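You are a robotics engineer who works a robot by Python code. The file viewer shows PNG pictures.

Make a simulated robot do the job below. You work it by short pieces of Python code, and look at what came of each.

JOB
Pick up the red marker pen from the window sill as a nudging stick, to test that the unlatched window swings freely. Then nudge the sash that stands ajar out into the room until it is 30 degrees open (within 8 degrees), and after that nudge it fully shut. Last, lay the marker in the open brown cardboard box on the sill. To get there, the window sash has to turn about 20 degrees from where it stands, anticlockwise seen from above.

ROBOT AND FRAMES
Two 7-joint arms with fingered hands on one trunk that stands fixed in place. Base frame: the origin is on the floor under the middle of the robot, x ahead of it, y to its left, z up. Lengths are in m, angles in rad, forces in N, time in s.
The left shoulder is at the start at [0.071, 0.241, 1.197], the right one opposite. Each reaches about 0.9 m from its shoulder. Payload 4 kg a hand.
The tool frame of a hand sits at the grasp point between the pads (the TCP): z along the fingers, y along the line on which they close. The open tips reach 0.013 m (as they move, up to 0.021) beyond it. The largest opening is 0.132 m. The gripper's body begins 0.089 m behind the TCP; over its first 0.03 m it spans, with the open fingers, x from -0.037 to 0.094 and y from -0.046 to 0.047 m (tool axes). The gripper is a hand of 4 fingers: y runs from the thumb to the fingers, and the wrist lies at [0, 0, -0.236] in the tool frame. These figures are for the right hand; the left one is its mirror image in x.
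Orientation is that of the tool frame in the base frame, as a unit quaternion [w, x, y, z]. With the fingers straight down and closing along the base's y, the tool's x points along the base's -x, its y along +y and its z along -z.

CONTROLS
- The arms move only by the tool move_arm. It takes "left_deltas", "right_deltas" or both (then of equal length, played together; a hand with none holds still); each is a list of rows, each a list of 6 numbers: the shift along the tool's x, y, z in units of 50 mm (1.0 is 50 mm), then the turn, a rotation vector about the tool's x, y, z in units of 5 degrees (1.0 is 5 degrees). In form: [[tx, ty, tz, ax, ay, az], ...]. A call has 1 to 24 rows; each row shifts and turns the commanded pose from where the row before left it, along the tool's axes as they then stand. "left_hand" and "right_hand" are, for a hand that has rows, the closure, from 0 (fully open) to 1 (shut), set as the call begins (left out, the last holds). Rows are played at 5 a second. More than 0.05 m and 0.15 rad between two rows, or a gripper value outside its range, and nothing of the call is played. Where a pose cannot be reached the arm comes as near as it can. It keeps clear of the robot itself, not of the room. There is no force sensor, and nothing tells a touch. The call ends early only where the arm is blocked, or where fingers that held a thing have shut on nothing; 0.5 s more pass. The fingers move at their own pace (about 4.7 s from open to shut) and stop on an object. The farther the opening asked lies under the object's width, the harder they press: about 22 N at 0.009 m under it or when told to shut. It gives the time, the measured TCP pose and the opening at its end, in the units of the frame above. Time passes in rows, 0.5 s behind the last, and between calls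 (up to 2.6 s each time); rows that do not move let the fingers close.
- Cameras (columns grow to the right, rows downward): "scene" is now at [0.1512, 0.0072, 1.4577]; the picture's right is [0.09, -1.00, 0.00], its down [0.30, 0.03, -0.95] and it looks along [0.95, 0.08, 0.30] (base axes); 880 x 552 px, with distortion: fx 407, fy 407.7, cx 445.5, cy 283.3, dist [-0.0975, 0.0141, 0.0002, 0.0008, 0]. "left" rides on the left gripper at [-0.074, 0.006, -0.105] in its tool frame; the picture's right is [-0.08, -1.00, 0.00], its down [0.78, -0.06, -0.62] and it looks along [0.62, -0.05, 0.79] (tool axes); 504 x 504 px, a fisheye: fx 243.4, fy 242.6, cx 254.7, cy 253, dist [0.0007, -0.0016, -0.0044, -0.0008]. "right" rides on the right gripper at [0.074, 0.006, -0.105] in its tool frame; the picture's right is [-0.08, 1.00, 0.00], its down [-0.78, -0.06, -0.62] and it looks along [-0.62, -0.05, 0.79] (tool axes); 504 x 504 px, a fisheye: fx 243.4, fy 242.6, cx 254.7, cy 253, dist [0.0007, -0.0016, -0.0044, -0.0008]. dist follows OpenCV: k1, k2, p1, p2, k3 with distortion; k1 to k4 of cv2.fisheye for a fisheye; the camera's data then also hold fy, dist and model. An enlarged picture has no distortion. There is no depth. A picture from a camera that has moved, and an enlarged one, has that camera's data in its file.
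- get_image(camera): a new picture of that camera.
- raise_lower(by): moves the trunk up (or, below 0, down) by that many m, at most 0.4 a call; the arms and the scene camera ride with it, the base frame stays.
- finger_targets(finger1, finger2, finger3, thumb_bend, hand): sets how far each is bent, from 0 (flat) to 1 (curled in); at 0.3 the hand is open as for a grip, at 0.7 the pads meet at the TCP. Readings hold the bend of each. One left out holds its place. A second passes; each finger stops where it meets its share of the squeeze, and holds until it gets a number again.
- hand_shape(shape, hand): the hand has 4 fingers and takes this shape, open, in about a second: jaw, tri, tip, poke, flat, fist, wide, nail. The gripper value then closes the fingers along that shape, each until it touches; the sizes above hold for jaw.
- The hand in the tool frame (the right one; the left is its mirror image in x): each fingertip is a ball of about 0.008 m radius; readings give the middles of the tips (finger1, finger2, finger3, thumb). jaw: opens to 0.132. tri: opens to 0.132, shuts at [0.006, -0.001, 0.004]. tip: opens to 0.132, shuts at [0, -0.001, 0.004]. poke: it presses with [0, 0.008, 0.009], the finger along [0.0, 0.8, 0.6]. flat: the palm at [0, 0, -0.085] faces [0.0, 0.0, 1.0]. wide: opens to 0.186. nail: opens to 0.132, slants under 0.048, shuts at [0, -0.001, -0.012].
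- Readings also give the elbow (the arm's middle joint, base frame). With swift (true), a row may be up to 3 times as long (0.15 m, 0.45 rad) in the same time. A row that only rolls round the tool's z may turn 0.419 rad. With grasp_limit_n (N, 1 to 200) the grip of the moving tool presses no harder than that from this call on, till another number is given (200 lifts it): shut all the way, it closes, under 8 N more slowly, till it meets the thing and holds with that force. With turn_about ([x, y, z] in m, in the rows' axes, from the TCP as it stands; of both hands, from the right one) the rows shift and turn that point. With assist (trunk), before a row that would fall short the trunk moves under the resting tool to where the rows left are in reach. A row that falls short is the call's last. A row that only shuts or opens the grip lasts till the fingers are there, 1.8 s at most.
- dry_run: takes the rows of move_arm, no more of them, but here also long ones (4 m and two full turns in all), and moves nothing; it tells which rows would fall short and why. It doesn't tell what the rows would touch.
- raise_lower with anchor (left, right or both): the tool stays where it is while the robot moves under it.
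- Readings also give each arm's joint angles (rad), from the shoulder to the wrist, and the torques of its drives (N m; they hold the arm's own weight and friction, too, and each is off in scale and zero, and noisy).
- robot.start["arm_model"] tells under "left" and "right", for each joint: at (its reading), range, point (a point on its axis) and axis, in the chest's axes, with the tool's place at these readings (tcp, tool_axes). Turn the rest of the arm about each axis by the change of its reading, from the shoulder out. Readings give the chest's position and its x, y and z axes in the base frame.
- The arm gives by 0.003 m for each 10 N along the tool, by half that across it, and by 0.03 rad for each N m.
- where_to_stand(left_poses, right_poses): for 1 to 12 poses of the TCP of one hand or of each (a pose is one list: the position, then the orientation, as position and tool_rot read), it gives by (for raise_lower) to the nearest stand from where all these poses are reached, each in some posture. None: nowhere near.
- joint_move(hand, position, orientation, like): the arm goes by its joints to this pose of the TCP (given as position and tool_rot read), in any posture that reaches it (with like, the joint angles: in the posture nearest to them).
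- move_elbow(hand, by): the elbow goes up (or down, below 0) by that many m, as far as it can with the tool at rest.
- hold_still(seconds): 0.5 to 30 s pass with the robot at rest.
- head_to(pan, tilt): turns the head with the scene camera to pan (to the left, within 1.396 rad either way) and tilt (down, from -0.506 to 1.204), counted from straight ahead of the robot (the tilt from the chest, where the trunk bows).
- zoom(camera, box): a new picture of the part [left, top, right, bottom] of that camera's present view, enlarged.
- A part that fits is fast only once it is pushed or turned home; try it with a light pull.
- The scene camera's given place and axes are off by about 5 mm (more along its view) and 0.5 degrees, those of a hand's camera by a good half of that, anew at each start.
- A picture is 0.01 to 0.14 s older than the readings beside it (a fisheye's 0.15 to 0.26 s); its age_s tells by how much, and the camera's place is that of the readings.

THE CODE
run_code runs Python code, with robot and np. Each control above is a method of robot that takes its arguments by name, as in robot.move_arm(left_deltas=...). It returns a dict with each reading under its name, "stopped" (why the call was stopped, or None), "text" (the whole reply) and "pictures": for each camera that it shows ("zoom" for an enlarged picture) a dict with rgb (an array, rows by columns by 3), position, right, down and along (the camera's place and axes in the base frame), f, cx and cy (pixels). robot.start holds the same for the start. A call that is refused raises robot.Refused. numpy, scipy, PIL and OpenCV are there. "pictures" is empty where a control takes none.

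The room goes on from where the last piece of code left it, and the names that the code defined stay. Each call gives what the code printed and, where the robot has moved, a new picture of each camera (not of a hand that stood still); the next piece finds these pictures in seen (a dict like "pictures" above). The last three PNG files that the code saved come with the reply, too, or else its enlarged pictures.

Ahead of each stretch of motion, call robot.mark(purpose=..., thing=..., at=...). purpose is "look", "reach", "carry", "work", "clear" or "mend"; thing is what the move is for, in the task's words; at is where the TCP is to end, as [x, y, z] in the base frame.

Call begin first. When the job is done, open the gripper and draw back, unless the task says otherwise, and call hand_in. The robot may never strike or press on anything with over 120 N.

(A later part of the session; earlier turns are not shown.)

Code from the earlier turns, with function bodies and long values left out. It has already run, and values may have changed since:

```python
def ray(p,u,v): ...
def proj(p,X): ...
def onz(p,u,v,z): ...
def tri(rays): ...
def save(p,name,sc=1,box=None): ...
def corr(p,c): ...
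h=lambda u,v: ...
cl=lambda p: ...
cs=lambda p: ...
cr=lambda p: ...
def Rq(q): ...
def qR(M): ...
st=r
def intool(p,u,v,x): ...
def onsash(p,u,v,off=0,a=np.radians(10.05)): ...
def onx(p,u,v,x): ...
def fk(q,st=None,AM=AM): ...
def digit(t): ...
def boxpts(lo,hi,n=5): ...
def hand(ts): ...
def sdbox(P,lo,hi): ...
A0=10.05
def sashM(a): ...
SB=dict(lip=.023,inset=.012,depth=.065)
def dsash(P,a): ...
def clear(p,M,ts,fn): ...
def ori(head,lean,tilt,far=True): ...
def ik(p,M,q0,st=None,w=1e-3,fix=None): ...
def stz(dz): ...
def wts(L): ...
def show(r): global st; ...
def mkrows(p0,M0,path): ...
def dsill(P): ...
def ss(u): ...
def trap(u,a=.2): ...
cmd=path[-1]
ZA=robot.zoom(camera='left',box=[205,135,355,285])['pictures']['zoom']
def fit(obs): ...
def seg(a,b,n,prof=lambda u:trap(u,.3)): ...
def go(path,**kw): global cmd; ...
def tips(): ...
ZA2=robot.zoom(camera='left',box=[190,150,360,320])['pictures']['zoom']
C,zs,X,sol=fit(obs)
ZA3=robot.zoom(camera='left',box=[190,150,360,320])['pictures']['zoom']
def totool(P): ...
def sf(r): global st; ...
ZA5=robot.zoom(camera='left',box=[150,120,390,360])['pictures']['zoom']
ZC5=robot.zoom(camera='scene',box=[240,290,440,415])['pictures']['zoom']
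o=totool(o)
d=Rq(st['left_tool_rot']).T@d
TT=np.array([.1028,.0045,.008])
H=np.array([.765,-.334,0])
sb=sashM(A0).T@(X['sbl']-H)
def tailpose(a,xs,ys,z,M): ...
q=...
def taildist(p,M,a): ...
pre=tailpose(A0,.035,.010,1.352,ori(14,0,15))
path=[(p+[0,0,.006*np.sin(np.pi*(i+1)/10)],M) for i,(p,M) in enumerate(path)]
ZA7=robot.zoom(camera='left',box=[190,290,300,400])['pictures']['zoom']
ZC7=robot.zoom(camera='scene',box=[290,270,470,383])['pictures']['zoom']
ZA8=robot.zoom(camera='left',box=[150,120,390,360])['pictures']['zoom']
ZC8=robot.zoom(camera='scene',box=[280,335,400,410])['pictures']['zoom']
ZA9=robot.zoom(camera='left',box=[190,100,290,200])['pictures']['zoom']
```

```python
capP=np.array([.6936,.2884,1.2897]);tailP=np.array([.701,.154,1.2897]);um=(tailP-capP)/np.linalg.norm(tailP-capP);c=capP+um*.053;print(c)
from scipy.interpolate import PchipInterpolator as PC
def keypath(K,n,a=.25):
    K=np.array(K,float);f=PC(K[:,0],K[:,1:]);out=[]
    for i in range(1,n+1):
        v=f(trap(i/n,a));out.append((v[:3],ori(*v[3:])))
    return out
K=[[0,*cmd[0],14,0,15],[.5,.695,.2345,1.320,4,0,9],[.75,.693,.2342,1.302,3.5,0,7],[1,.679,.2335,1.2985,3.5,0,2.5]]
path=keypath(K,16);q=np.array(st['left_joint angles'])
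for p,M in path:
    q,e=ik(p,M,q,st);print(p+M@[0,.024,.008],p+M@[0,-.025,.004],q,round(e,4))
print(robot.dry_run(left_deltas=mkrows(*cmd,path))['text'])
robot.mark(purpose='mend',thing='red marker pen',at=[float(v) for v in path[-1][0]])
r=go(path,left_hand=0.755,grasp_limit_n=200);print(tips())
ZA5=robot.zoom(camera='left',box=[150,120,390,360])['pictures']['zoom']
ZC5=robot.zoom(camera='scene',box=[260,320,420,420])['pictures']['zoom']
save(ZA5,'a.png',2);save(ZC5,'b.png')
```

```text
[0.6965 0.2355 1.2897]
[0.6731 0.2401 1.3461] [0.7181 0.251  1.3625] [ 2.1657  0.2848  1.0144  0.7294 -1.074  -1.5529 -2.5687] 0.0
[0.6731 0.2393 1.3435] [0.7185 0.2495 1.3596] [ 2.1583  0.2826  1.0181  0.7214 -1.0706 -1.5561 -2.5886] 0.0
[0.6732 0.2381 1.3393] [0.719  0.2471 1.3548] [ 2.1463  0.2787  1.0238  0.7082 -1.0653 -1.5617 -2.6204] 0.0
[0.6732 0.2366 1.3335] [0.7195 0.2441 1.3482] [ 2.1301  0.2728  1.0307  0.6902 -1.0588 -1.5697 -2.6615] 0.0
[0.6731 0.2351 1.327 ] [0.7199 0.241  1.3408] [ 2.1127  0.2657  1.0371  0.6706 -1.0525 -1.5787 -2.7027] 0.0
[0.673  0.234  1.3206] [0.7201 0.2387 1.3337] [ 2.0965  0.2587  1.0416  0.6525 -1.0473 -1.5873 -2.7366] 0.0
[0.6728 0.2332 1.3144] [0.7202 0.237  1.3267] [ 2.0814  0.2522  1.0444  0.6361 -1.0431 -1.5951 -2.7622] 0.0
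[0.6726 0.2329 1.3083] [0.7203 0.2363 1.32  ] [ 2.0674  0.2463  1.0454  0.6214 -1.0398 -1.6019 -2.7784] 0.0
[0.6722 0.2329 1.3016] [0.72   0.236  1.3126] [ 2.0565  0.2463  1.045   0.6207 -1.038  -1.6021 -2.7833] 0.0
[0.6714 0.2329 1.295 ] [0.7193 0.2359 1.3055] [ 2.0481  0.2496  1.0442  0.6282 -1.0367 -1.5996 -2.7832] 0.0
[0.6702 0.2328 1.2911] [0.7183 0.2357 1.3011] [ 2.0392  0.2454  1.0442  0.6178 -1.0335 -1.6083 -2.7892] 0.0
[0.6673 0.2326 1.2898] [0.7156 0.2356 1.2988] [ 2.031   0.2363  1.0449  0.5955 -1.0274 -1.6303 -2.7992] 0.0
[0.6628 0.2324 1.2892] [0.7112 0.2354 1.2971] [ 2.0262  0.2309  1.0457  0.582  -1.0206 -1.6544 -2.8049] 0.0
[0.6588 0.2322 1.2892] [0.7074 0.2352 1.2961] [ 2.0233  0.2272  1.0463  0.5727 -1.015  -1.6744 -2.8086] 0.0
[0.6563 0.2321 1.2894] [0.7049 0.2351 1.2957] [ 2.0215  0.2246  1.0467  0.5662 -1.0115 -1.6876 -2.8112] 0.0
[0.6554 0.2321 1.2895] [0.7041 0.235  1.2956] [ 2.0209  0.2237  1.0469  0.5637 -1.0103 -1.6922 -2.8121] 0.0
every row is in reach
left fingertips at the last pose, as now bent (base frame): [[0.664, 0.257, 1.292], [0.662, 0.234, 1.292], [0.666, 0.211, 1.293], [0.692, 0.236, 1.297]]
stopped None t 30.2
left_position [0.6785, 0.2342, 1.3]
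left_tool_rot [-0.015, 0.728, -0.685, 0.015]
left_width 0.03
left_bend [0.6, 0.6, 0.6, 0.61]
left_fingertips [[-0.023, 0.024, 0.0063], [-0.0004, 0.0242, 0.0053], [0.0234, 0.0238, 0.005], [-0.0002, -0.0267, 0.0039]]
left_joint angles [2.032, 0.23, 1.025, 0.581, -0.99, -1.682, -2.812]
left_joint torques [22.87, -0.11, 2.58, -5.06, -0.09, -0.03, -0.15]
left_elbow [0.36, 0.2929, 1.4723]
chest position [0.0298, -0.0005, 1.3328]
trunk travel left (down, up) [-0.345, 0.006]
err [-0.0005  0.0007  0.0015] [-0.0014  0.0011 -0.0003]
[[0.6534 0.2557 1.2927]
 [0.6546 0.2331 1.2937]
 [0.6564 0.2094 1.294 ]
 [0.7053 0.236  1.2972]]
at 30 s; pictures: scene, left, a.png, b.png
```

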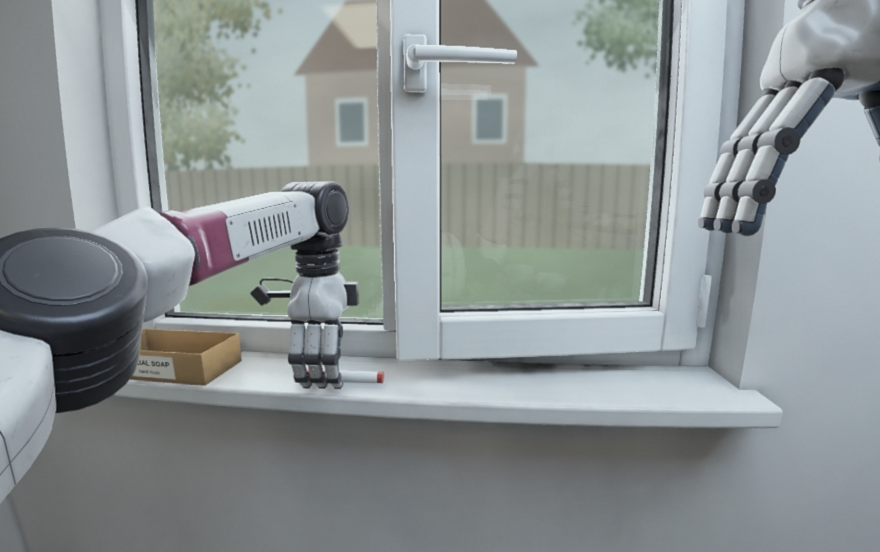

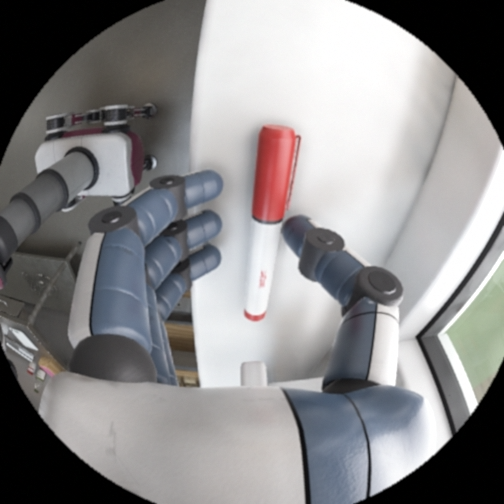

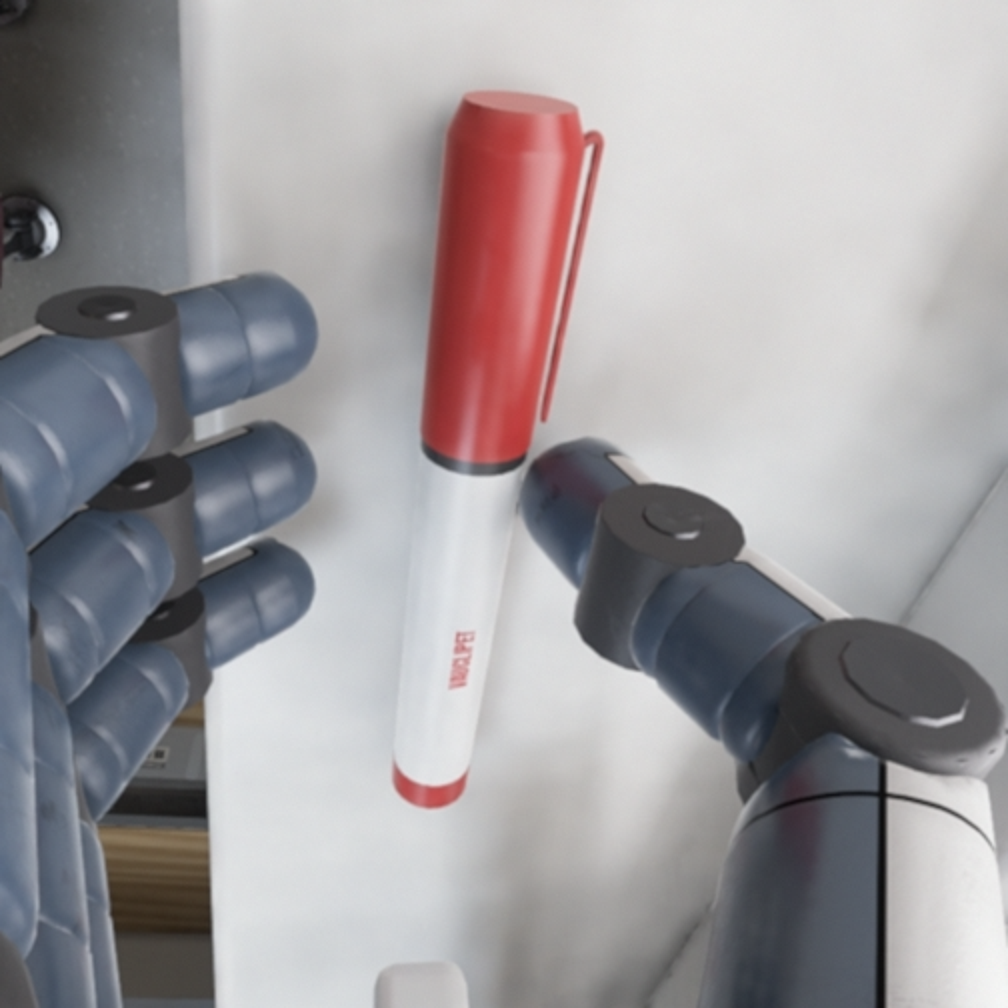

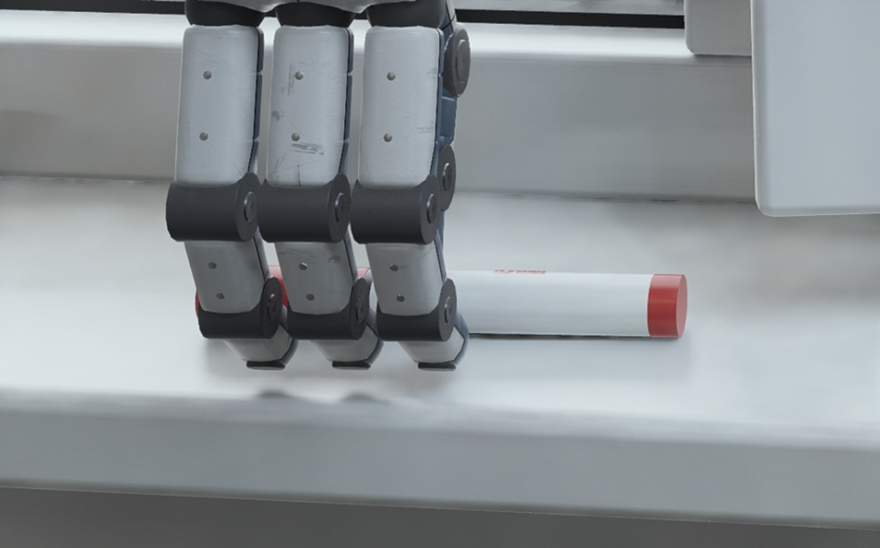

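```python
r=go(seg(cmd,(cmd[0]+[0,0,-.006],ori(3.5,0,1.2)),3));print(tips())
r=go([cmd]*3,left_hand=1.0);print(tips())
ZA5=robot.zoom(camera='left',box=[150,120,390,360])['pictures']['zoom']
ZC5=robot.zoom(camera='scene',box=[260,320,420,420])['pictures']['zoom']
save(ZA5,'a.png',2);save(ZC5,'b.png')
```

```text
stopped None t 31.5
left_position [0.6783, 0.2347, 1.2943]
left_tool_rot [-0.007, 0.728, -0.686, 0.007]
left_width 0.0302
left_bend [0.61, 0.6, 0.6, 0.61]
left_fingertips [[-0.0232, 0.0238, 0.0052], [-0.0004, 0.0242, 0.0053], [0.0234, 0.0238, 0.005], [-0.0002, -0.0267, 0.0039]]
left_joint angles [2.007, 0.202, 1.023, 0.515, -0.983, -1.714, -2.841]
left_joint torques [21.63, -0.5, 2.32, -4.1, -0.04, 0.05, -0.13]
left_elbow [0.3665, 0.2843, 1.4633]
chest position [0.0298, -0.0008, 1.3328]
trunk travel left (down, up) [-0.345, 0.006]
err [-0.0007  0.0012  0.0018] [-0.0007  0.0011 -0.0017]
[[0.6533 0.2564 1.2886]
 [0.6542 0.2337 1.2885]
 [0.656  0.2099 1.2888]
 [0.705  0.2365 1.2909]]
stopped None t 33.3
left_position [0.6775, 0.235, 1.2941]
left_tool_rot [-0.007, 0.728, -0.686, 0.007]
left_width 0.0132
left_bend [0.66, 0.66, 0.66, 0.66]
left_fingertips [[-0.0231, 0.0137, 0.0049], [-0.0001, 0.0141, 0.0047], [0.0231, 0.0135, 0.0052], [0.0006, -0.0147, 0.0028]]
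left_joint angles [2.007, 0.206, 1.023, 0.522, -0.983, -1.71, -2.838]
left_joint torques [22.34, -0.07, 2.76, -4.4, -0.21, 0.02, -0.08]
left_elbow [0.367, 0.2888, 1.462]
chest position [0.0298, -0.0007, 1.3328]
trunk travel left (down, up) [-0.345, 0.006]
err [-0.0015  0.0015  0.0016] [-0.0007  0.0011 -0.0017]
[[0.6626 0.2572 1.2889]
 [0.6635 0.2343 1.2891]
 [0.6655 0.2111 1.2886]
 [0.6923 0.2353 1.2916]]
at 33 s; pictures: scene, left, a.png, b.png
```

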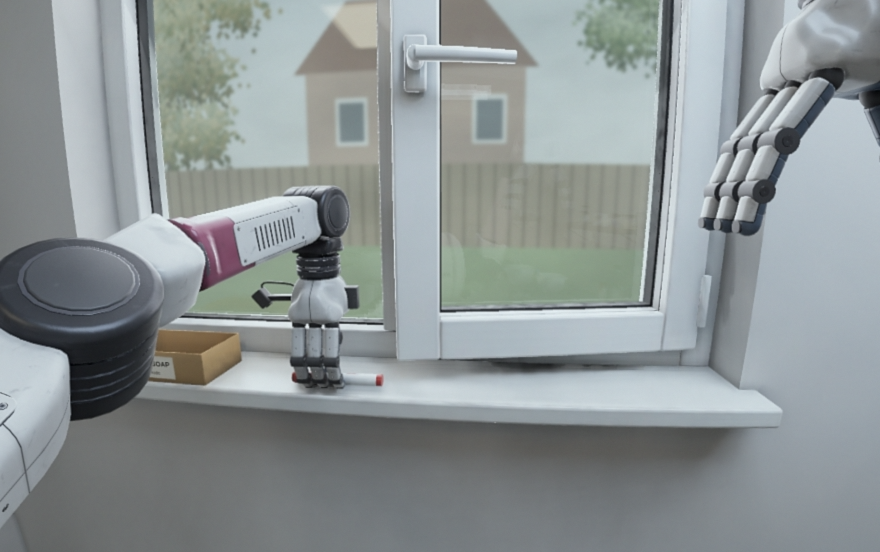

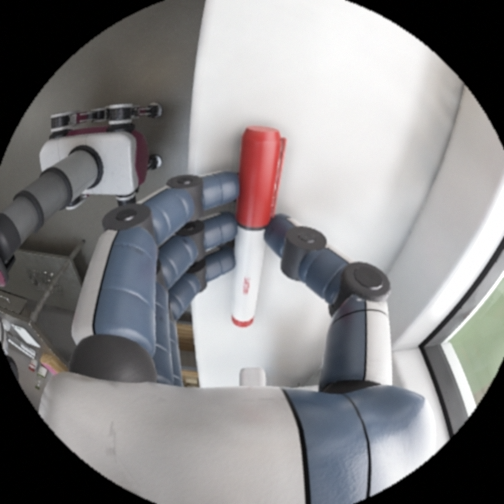

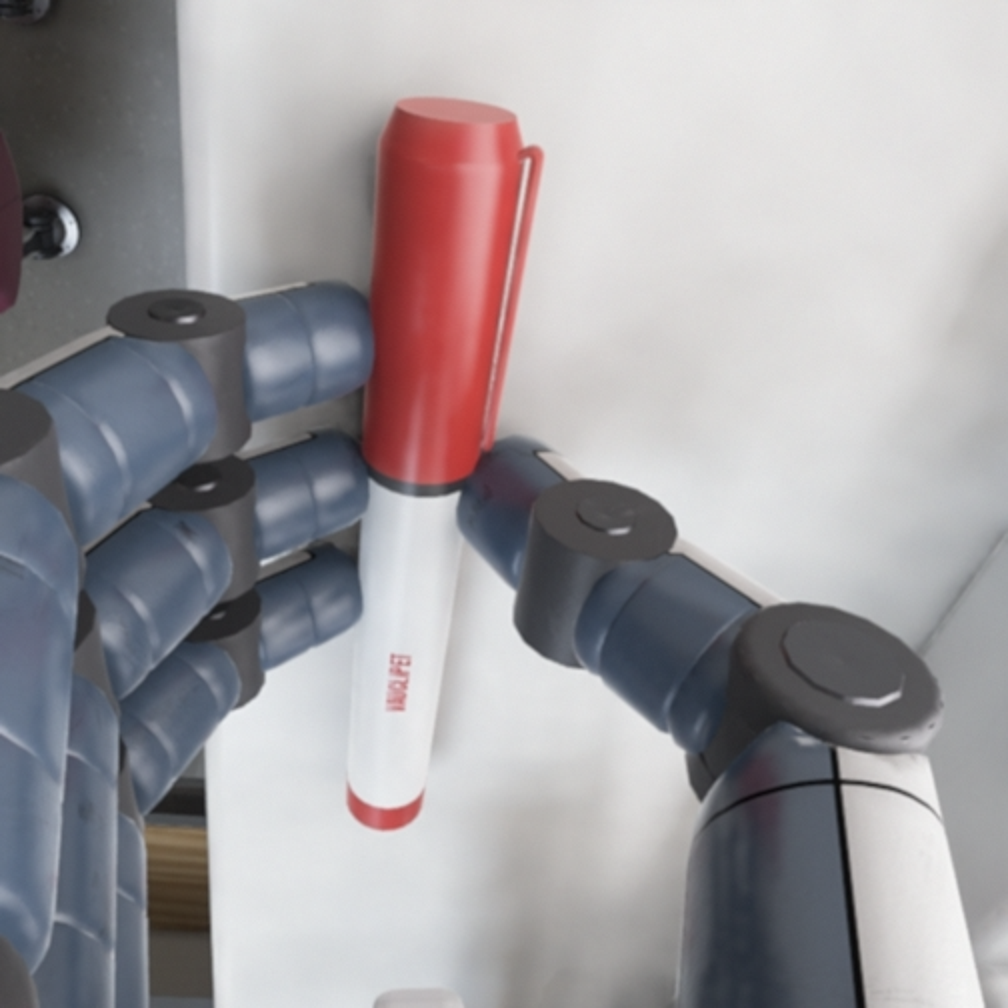

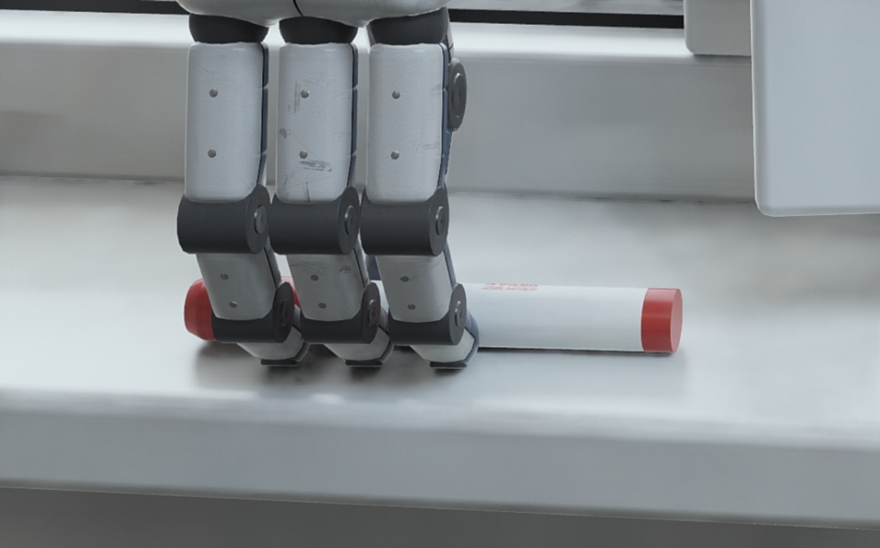

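```python
P,e=tri([ray(cl(ZA5),*h(385,805)),ray(cs(ZC5),676,320)]);print(P,totool(P),e);TT=totool(P)
P,e=tri([ray(cl(ZA5),*h(455,111)),ray(cs(ZC5),193,307)]);print(P,totool(P),e)
TT=np.array([TT[0],0.0005,0.004])
pre=tailpose(A0,.035,.009,1.352,ori(14,8,15))
path=seg(cmd,pre,11)
path=[(p+[0,0,.008*np.sin(np.pi*((i+1)/11))**2],M) for i,(p,M) in enumerate(path)]
print([taildist(p,M,A0) for p,M in path],clear(*pre,[.9]*4,lambda P:dsash(P,A0)))
robot.mark(purpose='carry',thing='red marker pen',at=[float(v) for v in pre[0]])
r=go(path)
ZA7=robot.zoom(camera='left',box=[190,280,300,390])['pictures']['zoom']
ZC7=robot.zoom(camera='scene',box=[290,270,470,383])['pictures']['zoom']
ZA8=robot.zoom(camera='left',box=[150,120,390,360])['pictures']['zoom']
save(ZA7,'a.png',2);save(ZC7,'b.png');save(ZA8,'c.png',2)
```

```text
[0.6818 0.153  1.2897] [0.0821 0.0007 0.0045] [0.00016076073468083228, 0.00016076073468077555]
[0.6753 0.2885 1.2908] [-0.0536 -0.0009  0.0033] [0.0004586744336740055, 0.0004586744336740475]
[0.0296, 0.0256, 0.0206, 0.0174, 0.0157, 0.0135, 0.0118, 0.0105, 0.0102, 0.0104, 0.0106] {'f1': 0.1017, 'f2': 0.079, 'f3': 0.0562, 'th': 0.0853, 'body': 0.0603, 'cam': 0.0387, 'wrist': 0.0651}
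stopped None t 36.0
left_position [0.6955, 0.2256, 1.3462]
left_tool_rot [-0.058, 0.786, -0.601, 0.136]
left_width 0.0132
left_bend [0.66, 0.66, 0.66, 0.66]
left_fingertips [[-0.0231, 0.0137, 0.0049], [-0.0001, 0.0141, 0.0047], [0.0231, 0.0135, 0.0052], [0.0006, -0.0147, 0.0028]]
left_joint angles [2.15, 0.368, 1.084, 0.859, -1.051, -1.449, -2.47]
left_joint torques [20.55, -1.09, 4.97, -4.57, -0.14, 0.29, -0.21]
left_elbow [0.3331, 0.3393, 1.5034]
chest position [0.0298, -0.0004, 1.3333]
trunk travel left (down, up) [-0.345, 0.006]
err [-0.0005  0.0022  0.0017] [-0.0051  0.0005  0.0017]
at 36 s; pictures: scene, left, a.png, b.png, c.png
```

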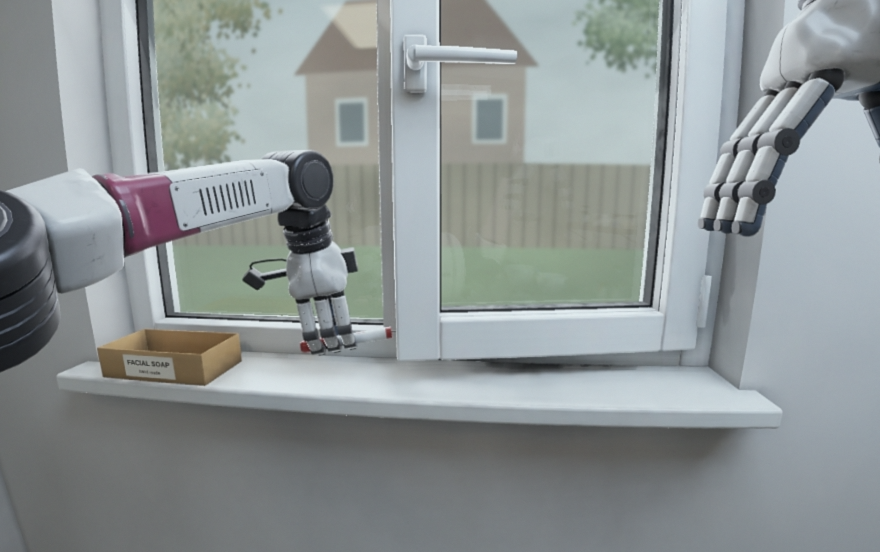

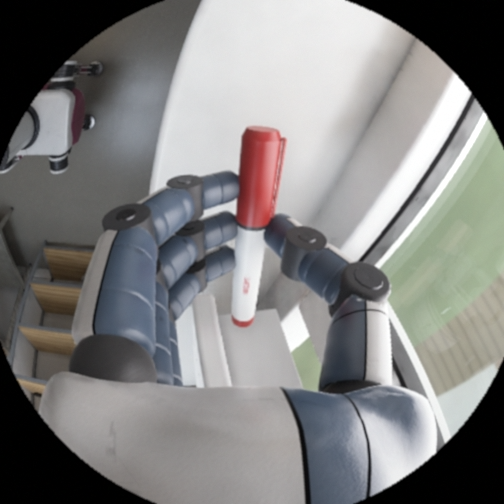

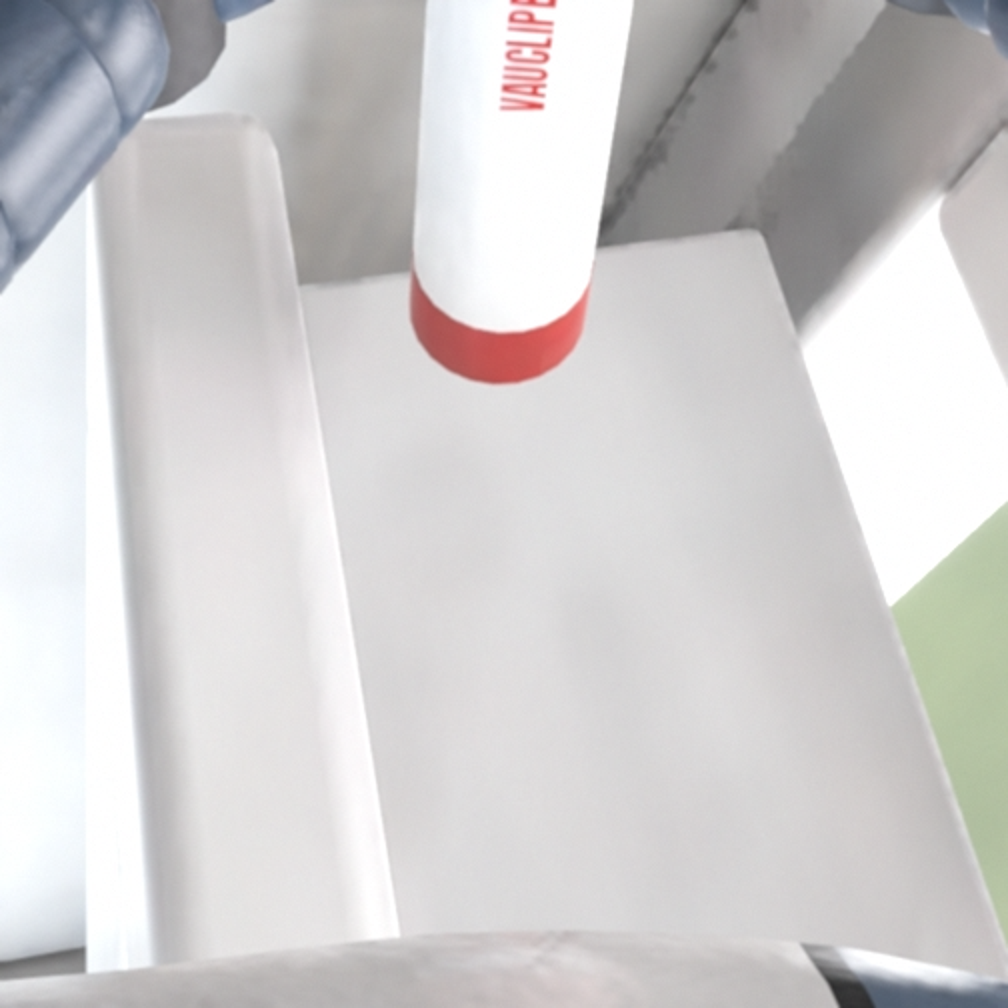

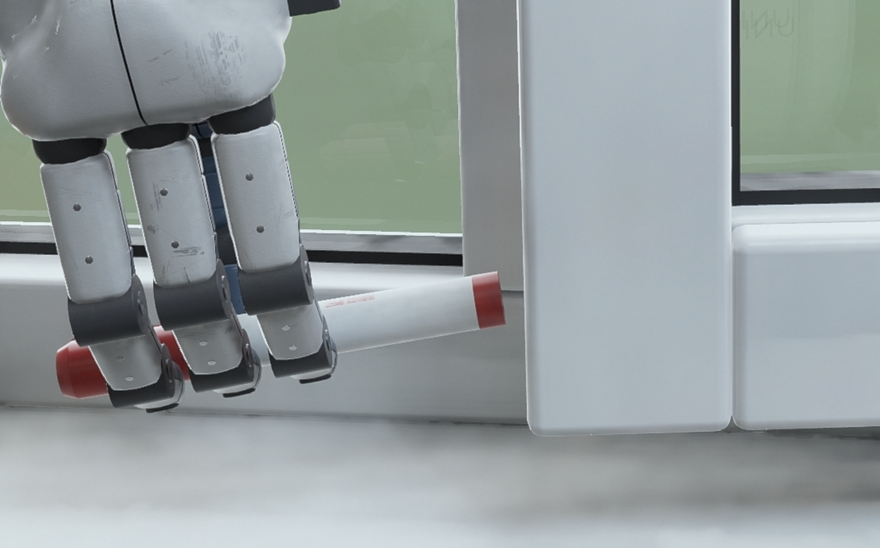

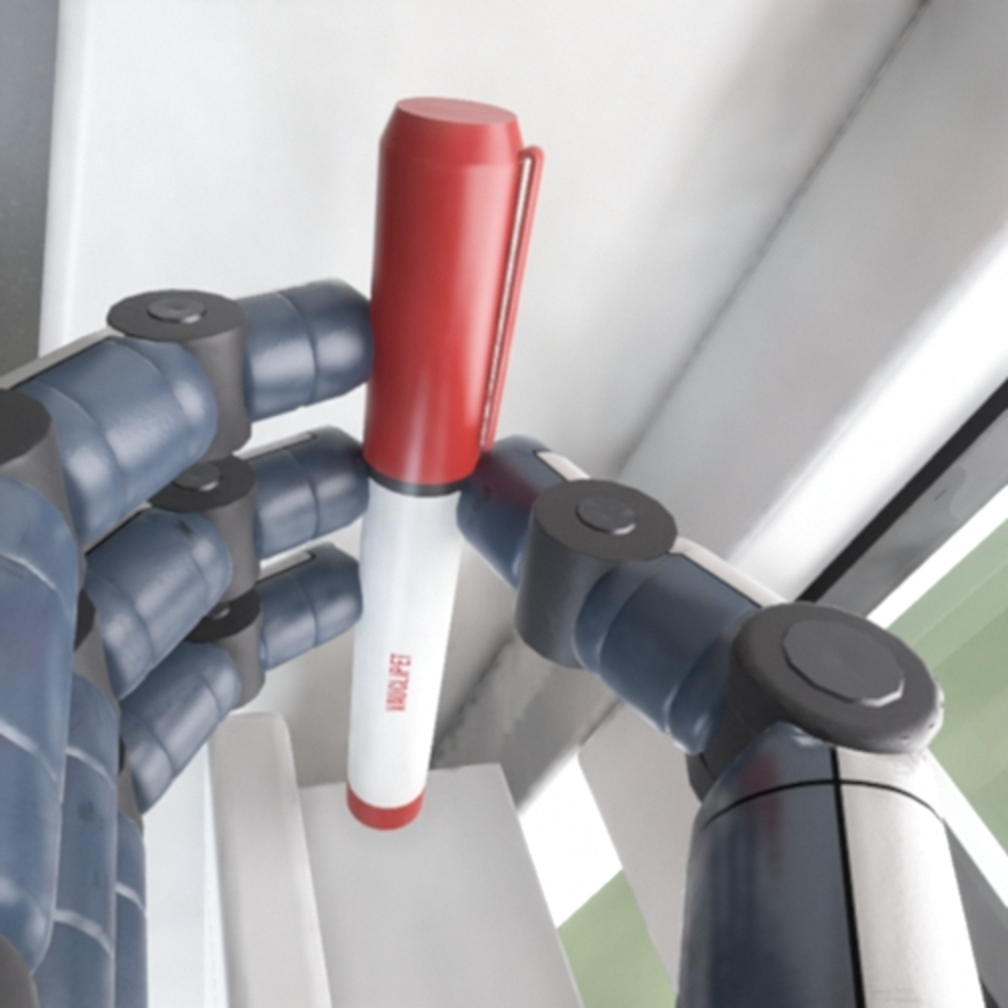

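```python
def insash(P,a): return sashM(a).T@(P-H)-[sb[0],sb[1],0]
def tailnow(): return np.array(st['left_position'])+Rq(st['left_tool_rot'])@TT
P,e=tri([ray(cl(ZA7),*h(498,312)),ray(cs(ZC7),502,298)]);print(insash(P,A0),e,insash(tailnow(),A0),totool(P))
print('edge',insash(onx(cs(ZC7),524.5,298,.687),A0))
for dz in(.012,.013,.014):
    print(dz,[insash(onz(cl(ZA7),*h(*uv),X['sbl'][2]+dz),A0) for uv in((310,285),(762,228))])
print(insash(onz(cl(ZA7),*h(273,110),X['sbl'][2]),A0))
def sashangle(p,a,b):
    A=onz(p,*a,X['sbl'][2]);B=onz(p,*b,X['sbl'][2]);return np.degrees(np.arctan2(B[0]-A[0],A[1]-B[1])),A,B
```

```text
[0.0349 0.0103 1.3518] [0.000998640213610917, 0.0009986402136110694] [0.035  0.0113 1.3541] [0.0828 0.0013 0.0063]
edge [0.0039 0.0016 1.3628]
0.012 [array([ 0.0211, -0.0156,  1.3313]), array([ 0.0755, -0.0155,  1.3313])]
0.013 [array([ 0.0208, -0.0137,  1.3323]), array([ 0.0747, -0.0136,  1.3323])]
0.014 [array([ 0.0205, -0.0119,  1.3333]), array([ 0.0738, -0.0118,  1.3333])]
[0.0173 0.0018 1.3193]
at 36 s; pictures: none, as the robot has not moved
```

```python
def tiltof(a): return float(np.interp(a,[9,15,22,30],[15,9,4,3]))
def hookpose(a,xs=.0285,ys=-.010): return tailpose(a,xs,ys,1.352,ori(a+4,8,tiltof(a)))
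a_in=A0-np.degrees(.0055/.46)
path=seg(cmd,hookpose(a_in),4)
path+=[hookpose(a_in+(15-a_in)*trap(i/10,.3)) for i in range(1,11)]
robot.mark(purpose='work',thing='window sash',at=[float(v) for v in hookpose(30)[0]])
r=go(path)
ZA7=robot.zoom(camera='left',box=[190,280,300,390])['pictures']['zoom']
ZC7=robot.zoom(camera='scene',box=[280,280,490,412])['pictures']['zoom']
ZA8=robot.zoom(camera='left',box=[150,120,390,360])['pictures']['zoom']
save(ZA7,'a.png',2);save(ZC7,'b.png');save(ZA8,'c.png',2)
```

```text
stopped None t 38.9
left_position [0.6483, 0.1976, 1.3462]
left_tool_rot [-0.022, 0.812, -0.573, 0.103]
left_width 0.0132
left_bend [0.66, 0.66, 0.67, 0.66]
left_fingertips [[-0.023, 0.0151, 0.0048], [-0.0001, 0.0141, 0.0047], [0.0231, 0.0135, 0.0052], [0.0006, -0.0147, 0.0028]]
left_joint angles [2.222, 0.403, 1.061, 1.042, -0.981, -1.487, -2.278]
left_joint torques [20.52, -2.24, 5.29, -4.87, 0.09, 0.01, -0.35]
left_elbow [0.3166, 0.3522, 1.5218]
chest position [0.0301, -0.0005, 1.3333]
trunk travel left (down, up) [-0.345, 0.006]
err [0.0011 0.0021 0.0016] [-0.0032 -0.0002 -0.0012]
at 39 s; pictures: scene, left, a.png, b.png, c.png
```

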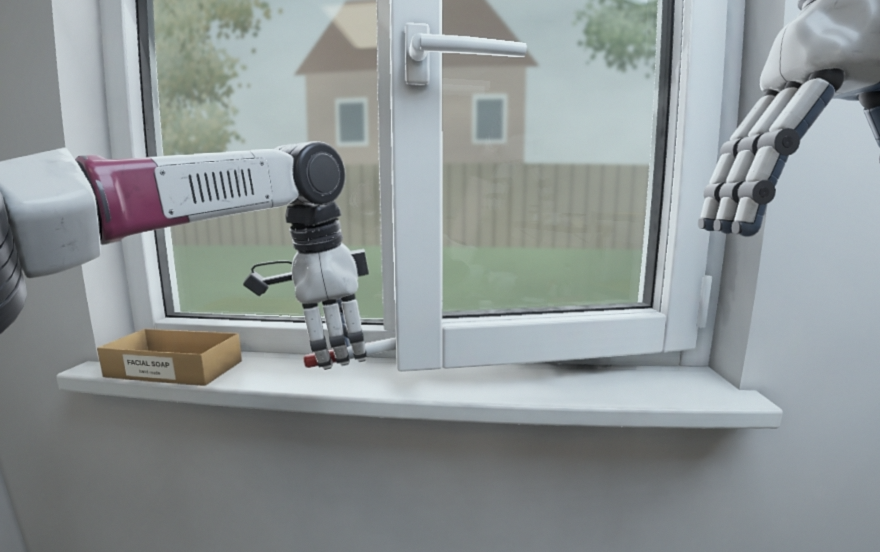

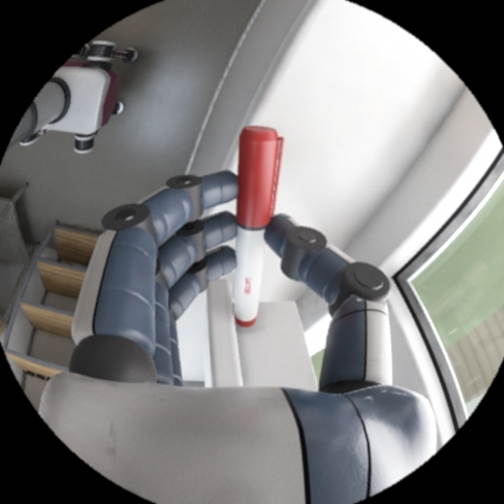

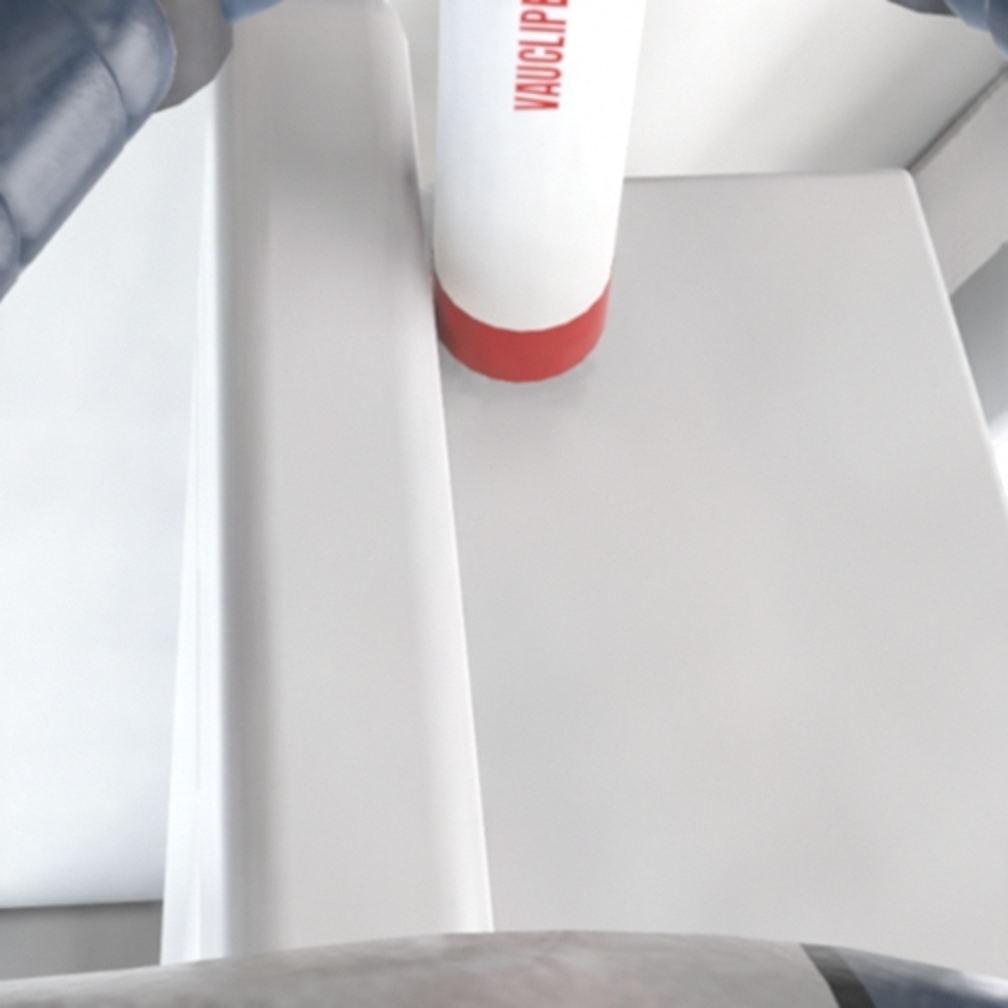

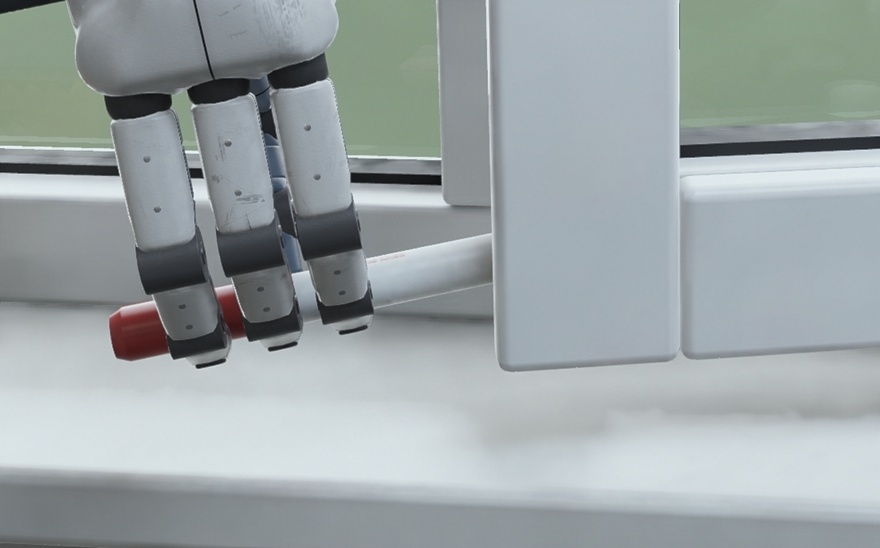

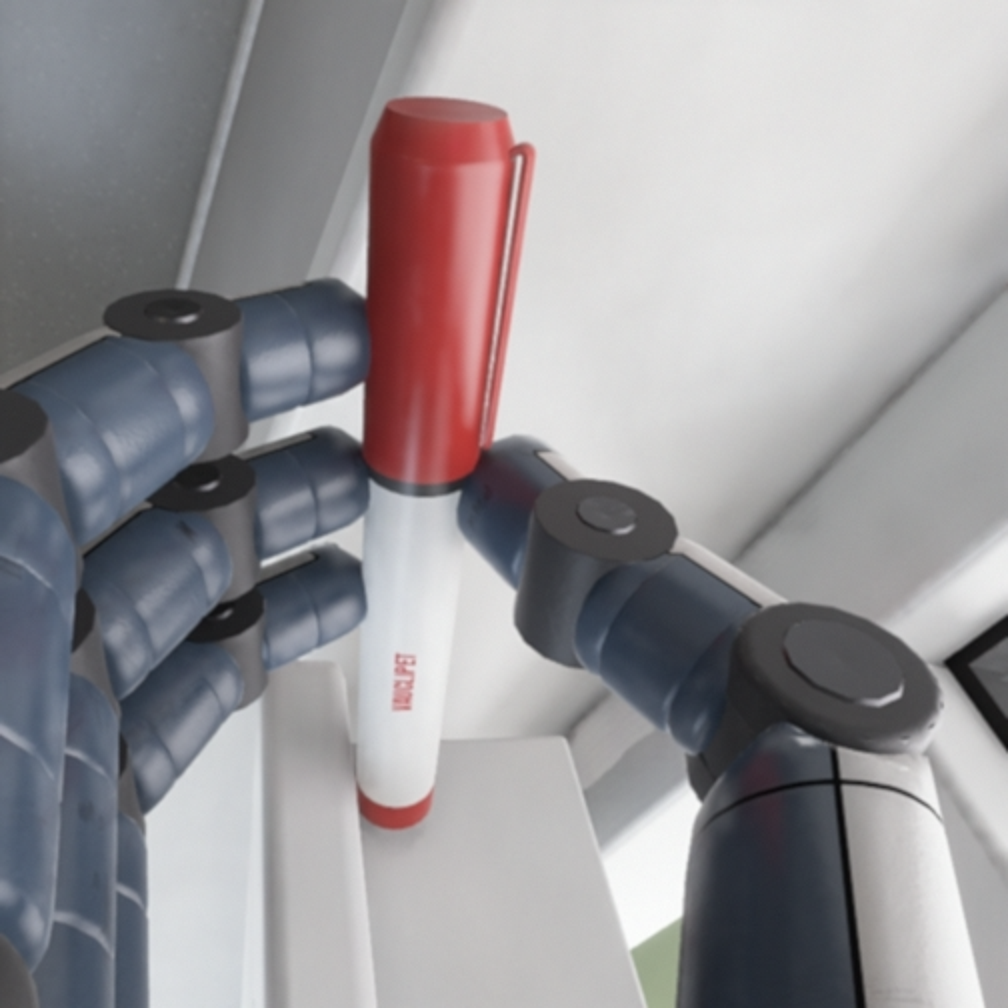

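```python
def cornerangle(p,u,v):
    P=onz(p,u,v,X['sbl'][2]);d=P-H;return round(float(np.degrees(np.arctan2(-d[0],d[1]))),2),round(float(np.hypot(d[0],d[1])),4),P
print(cornerangle(cs(ZC7),499,373))
path=[hookpose(15+15.4*trap(i/22,.2)) for i in range(1,23)]
r=go(path)
ZA7=robot.zoom(camera='left',box=[190,280,300,390])['pictures']['zoom']
ZC7=robot.zoom(camera='scene',box=[330,230,730,480])['pictures']['zoom']
ZR7=robot.zoom(camera='right',box=[180,170,440,430])['pictures']['zoom']
save(ZA7,'a.png',2);save(ZC7,'b.png',1.5);save(ZR7,'c.png',2)
```

```text
(14.19, 0.4709, array([0.6495, 0.1225, 1.3193]))
stopped None t 43.6
left_position [0.5119, 0.1462, 1.3462]
left_tool_rot [0.009, 0.882, -0.466, 0.073]
left_width 0.0131
left_bend [0.66, 0.67, 0.67, 0.66]
left_fingertips [[-0.0239, 0.0142, 0.0051], [-0.0001, 0.0141, 0.0047], [0.023, 0.0131, 0.005], [0.0006, -0.0147, 0.0028]]
left_joint angles [2.433, 0.541, 1.066, 1.604, -0.899, -1.435, -1.665]
left_joint torques [15.74, -2.87, 6.46, -5.0, 0.16, 0.21, -0.19]
left_elbow [0.2643, 0.3928, 1.5588]
chest position [0.0299, -0.0, 1.3342]
trunk travel left (down, up) [-0.345, 0.006]
err [0.0008 0.0008 0.0016] [ 0.0019  0.0009 -0.0053]
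at 44 s; pictures: scene, left, a.png, b.png, c.png
```

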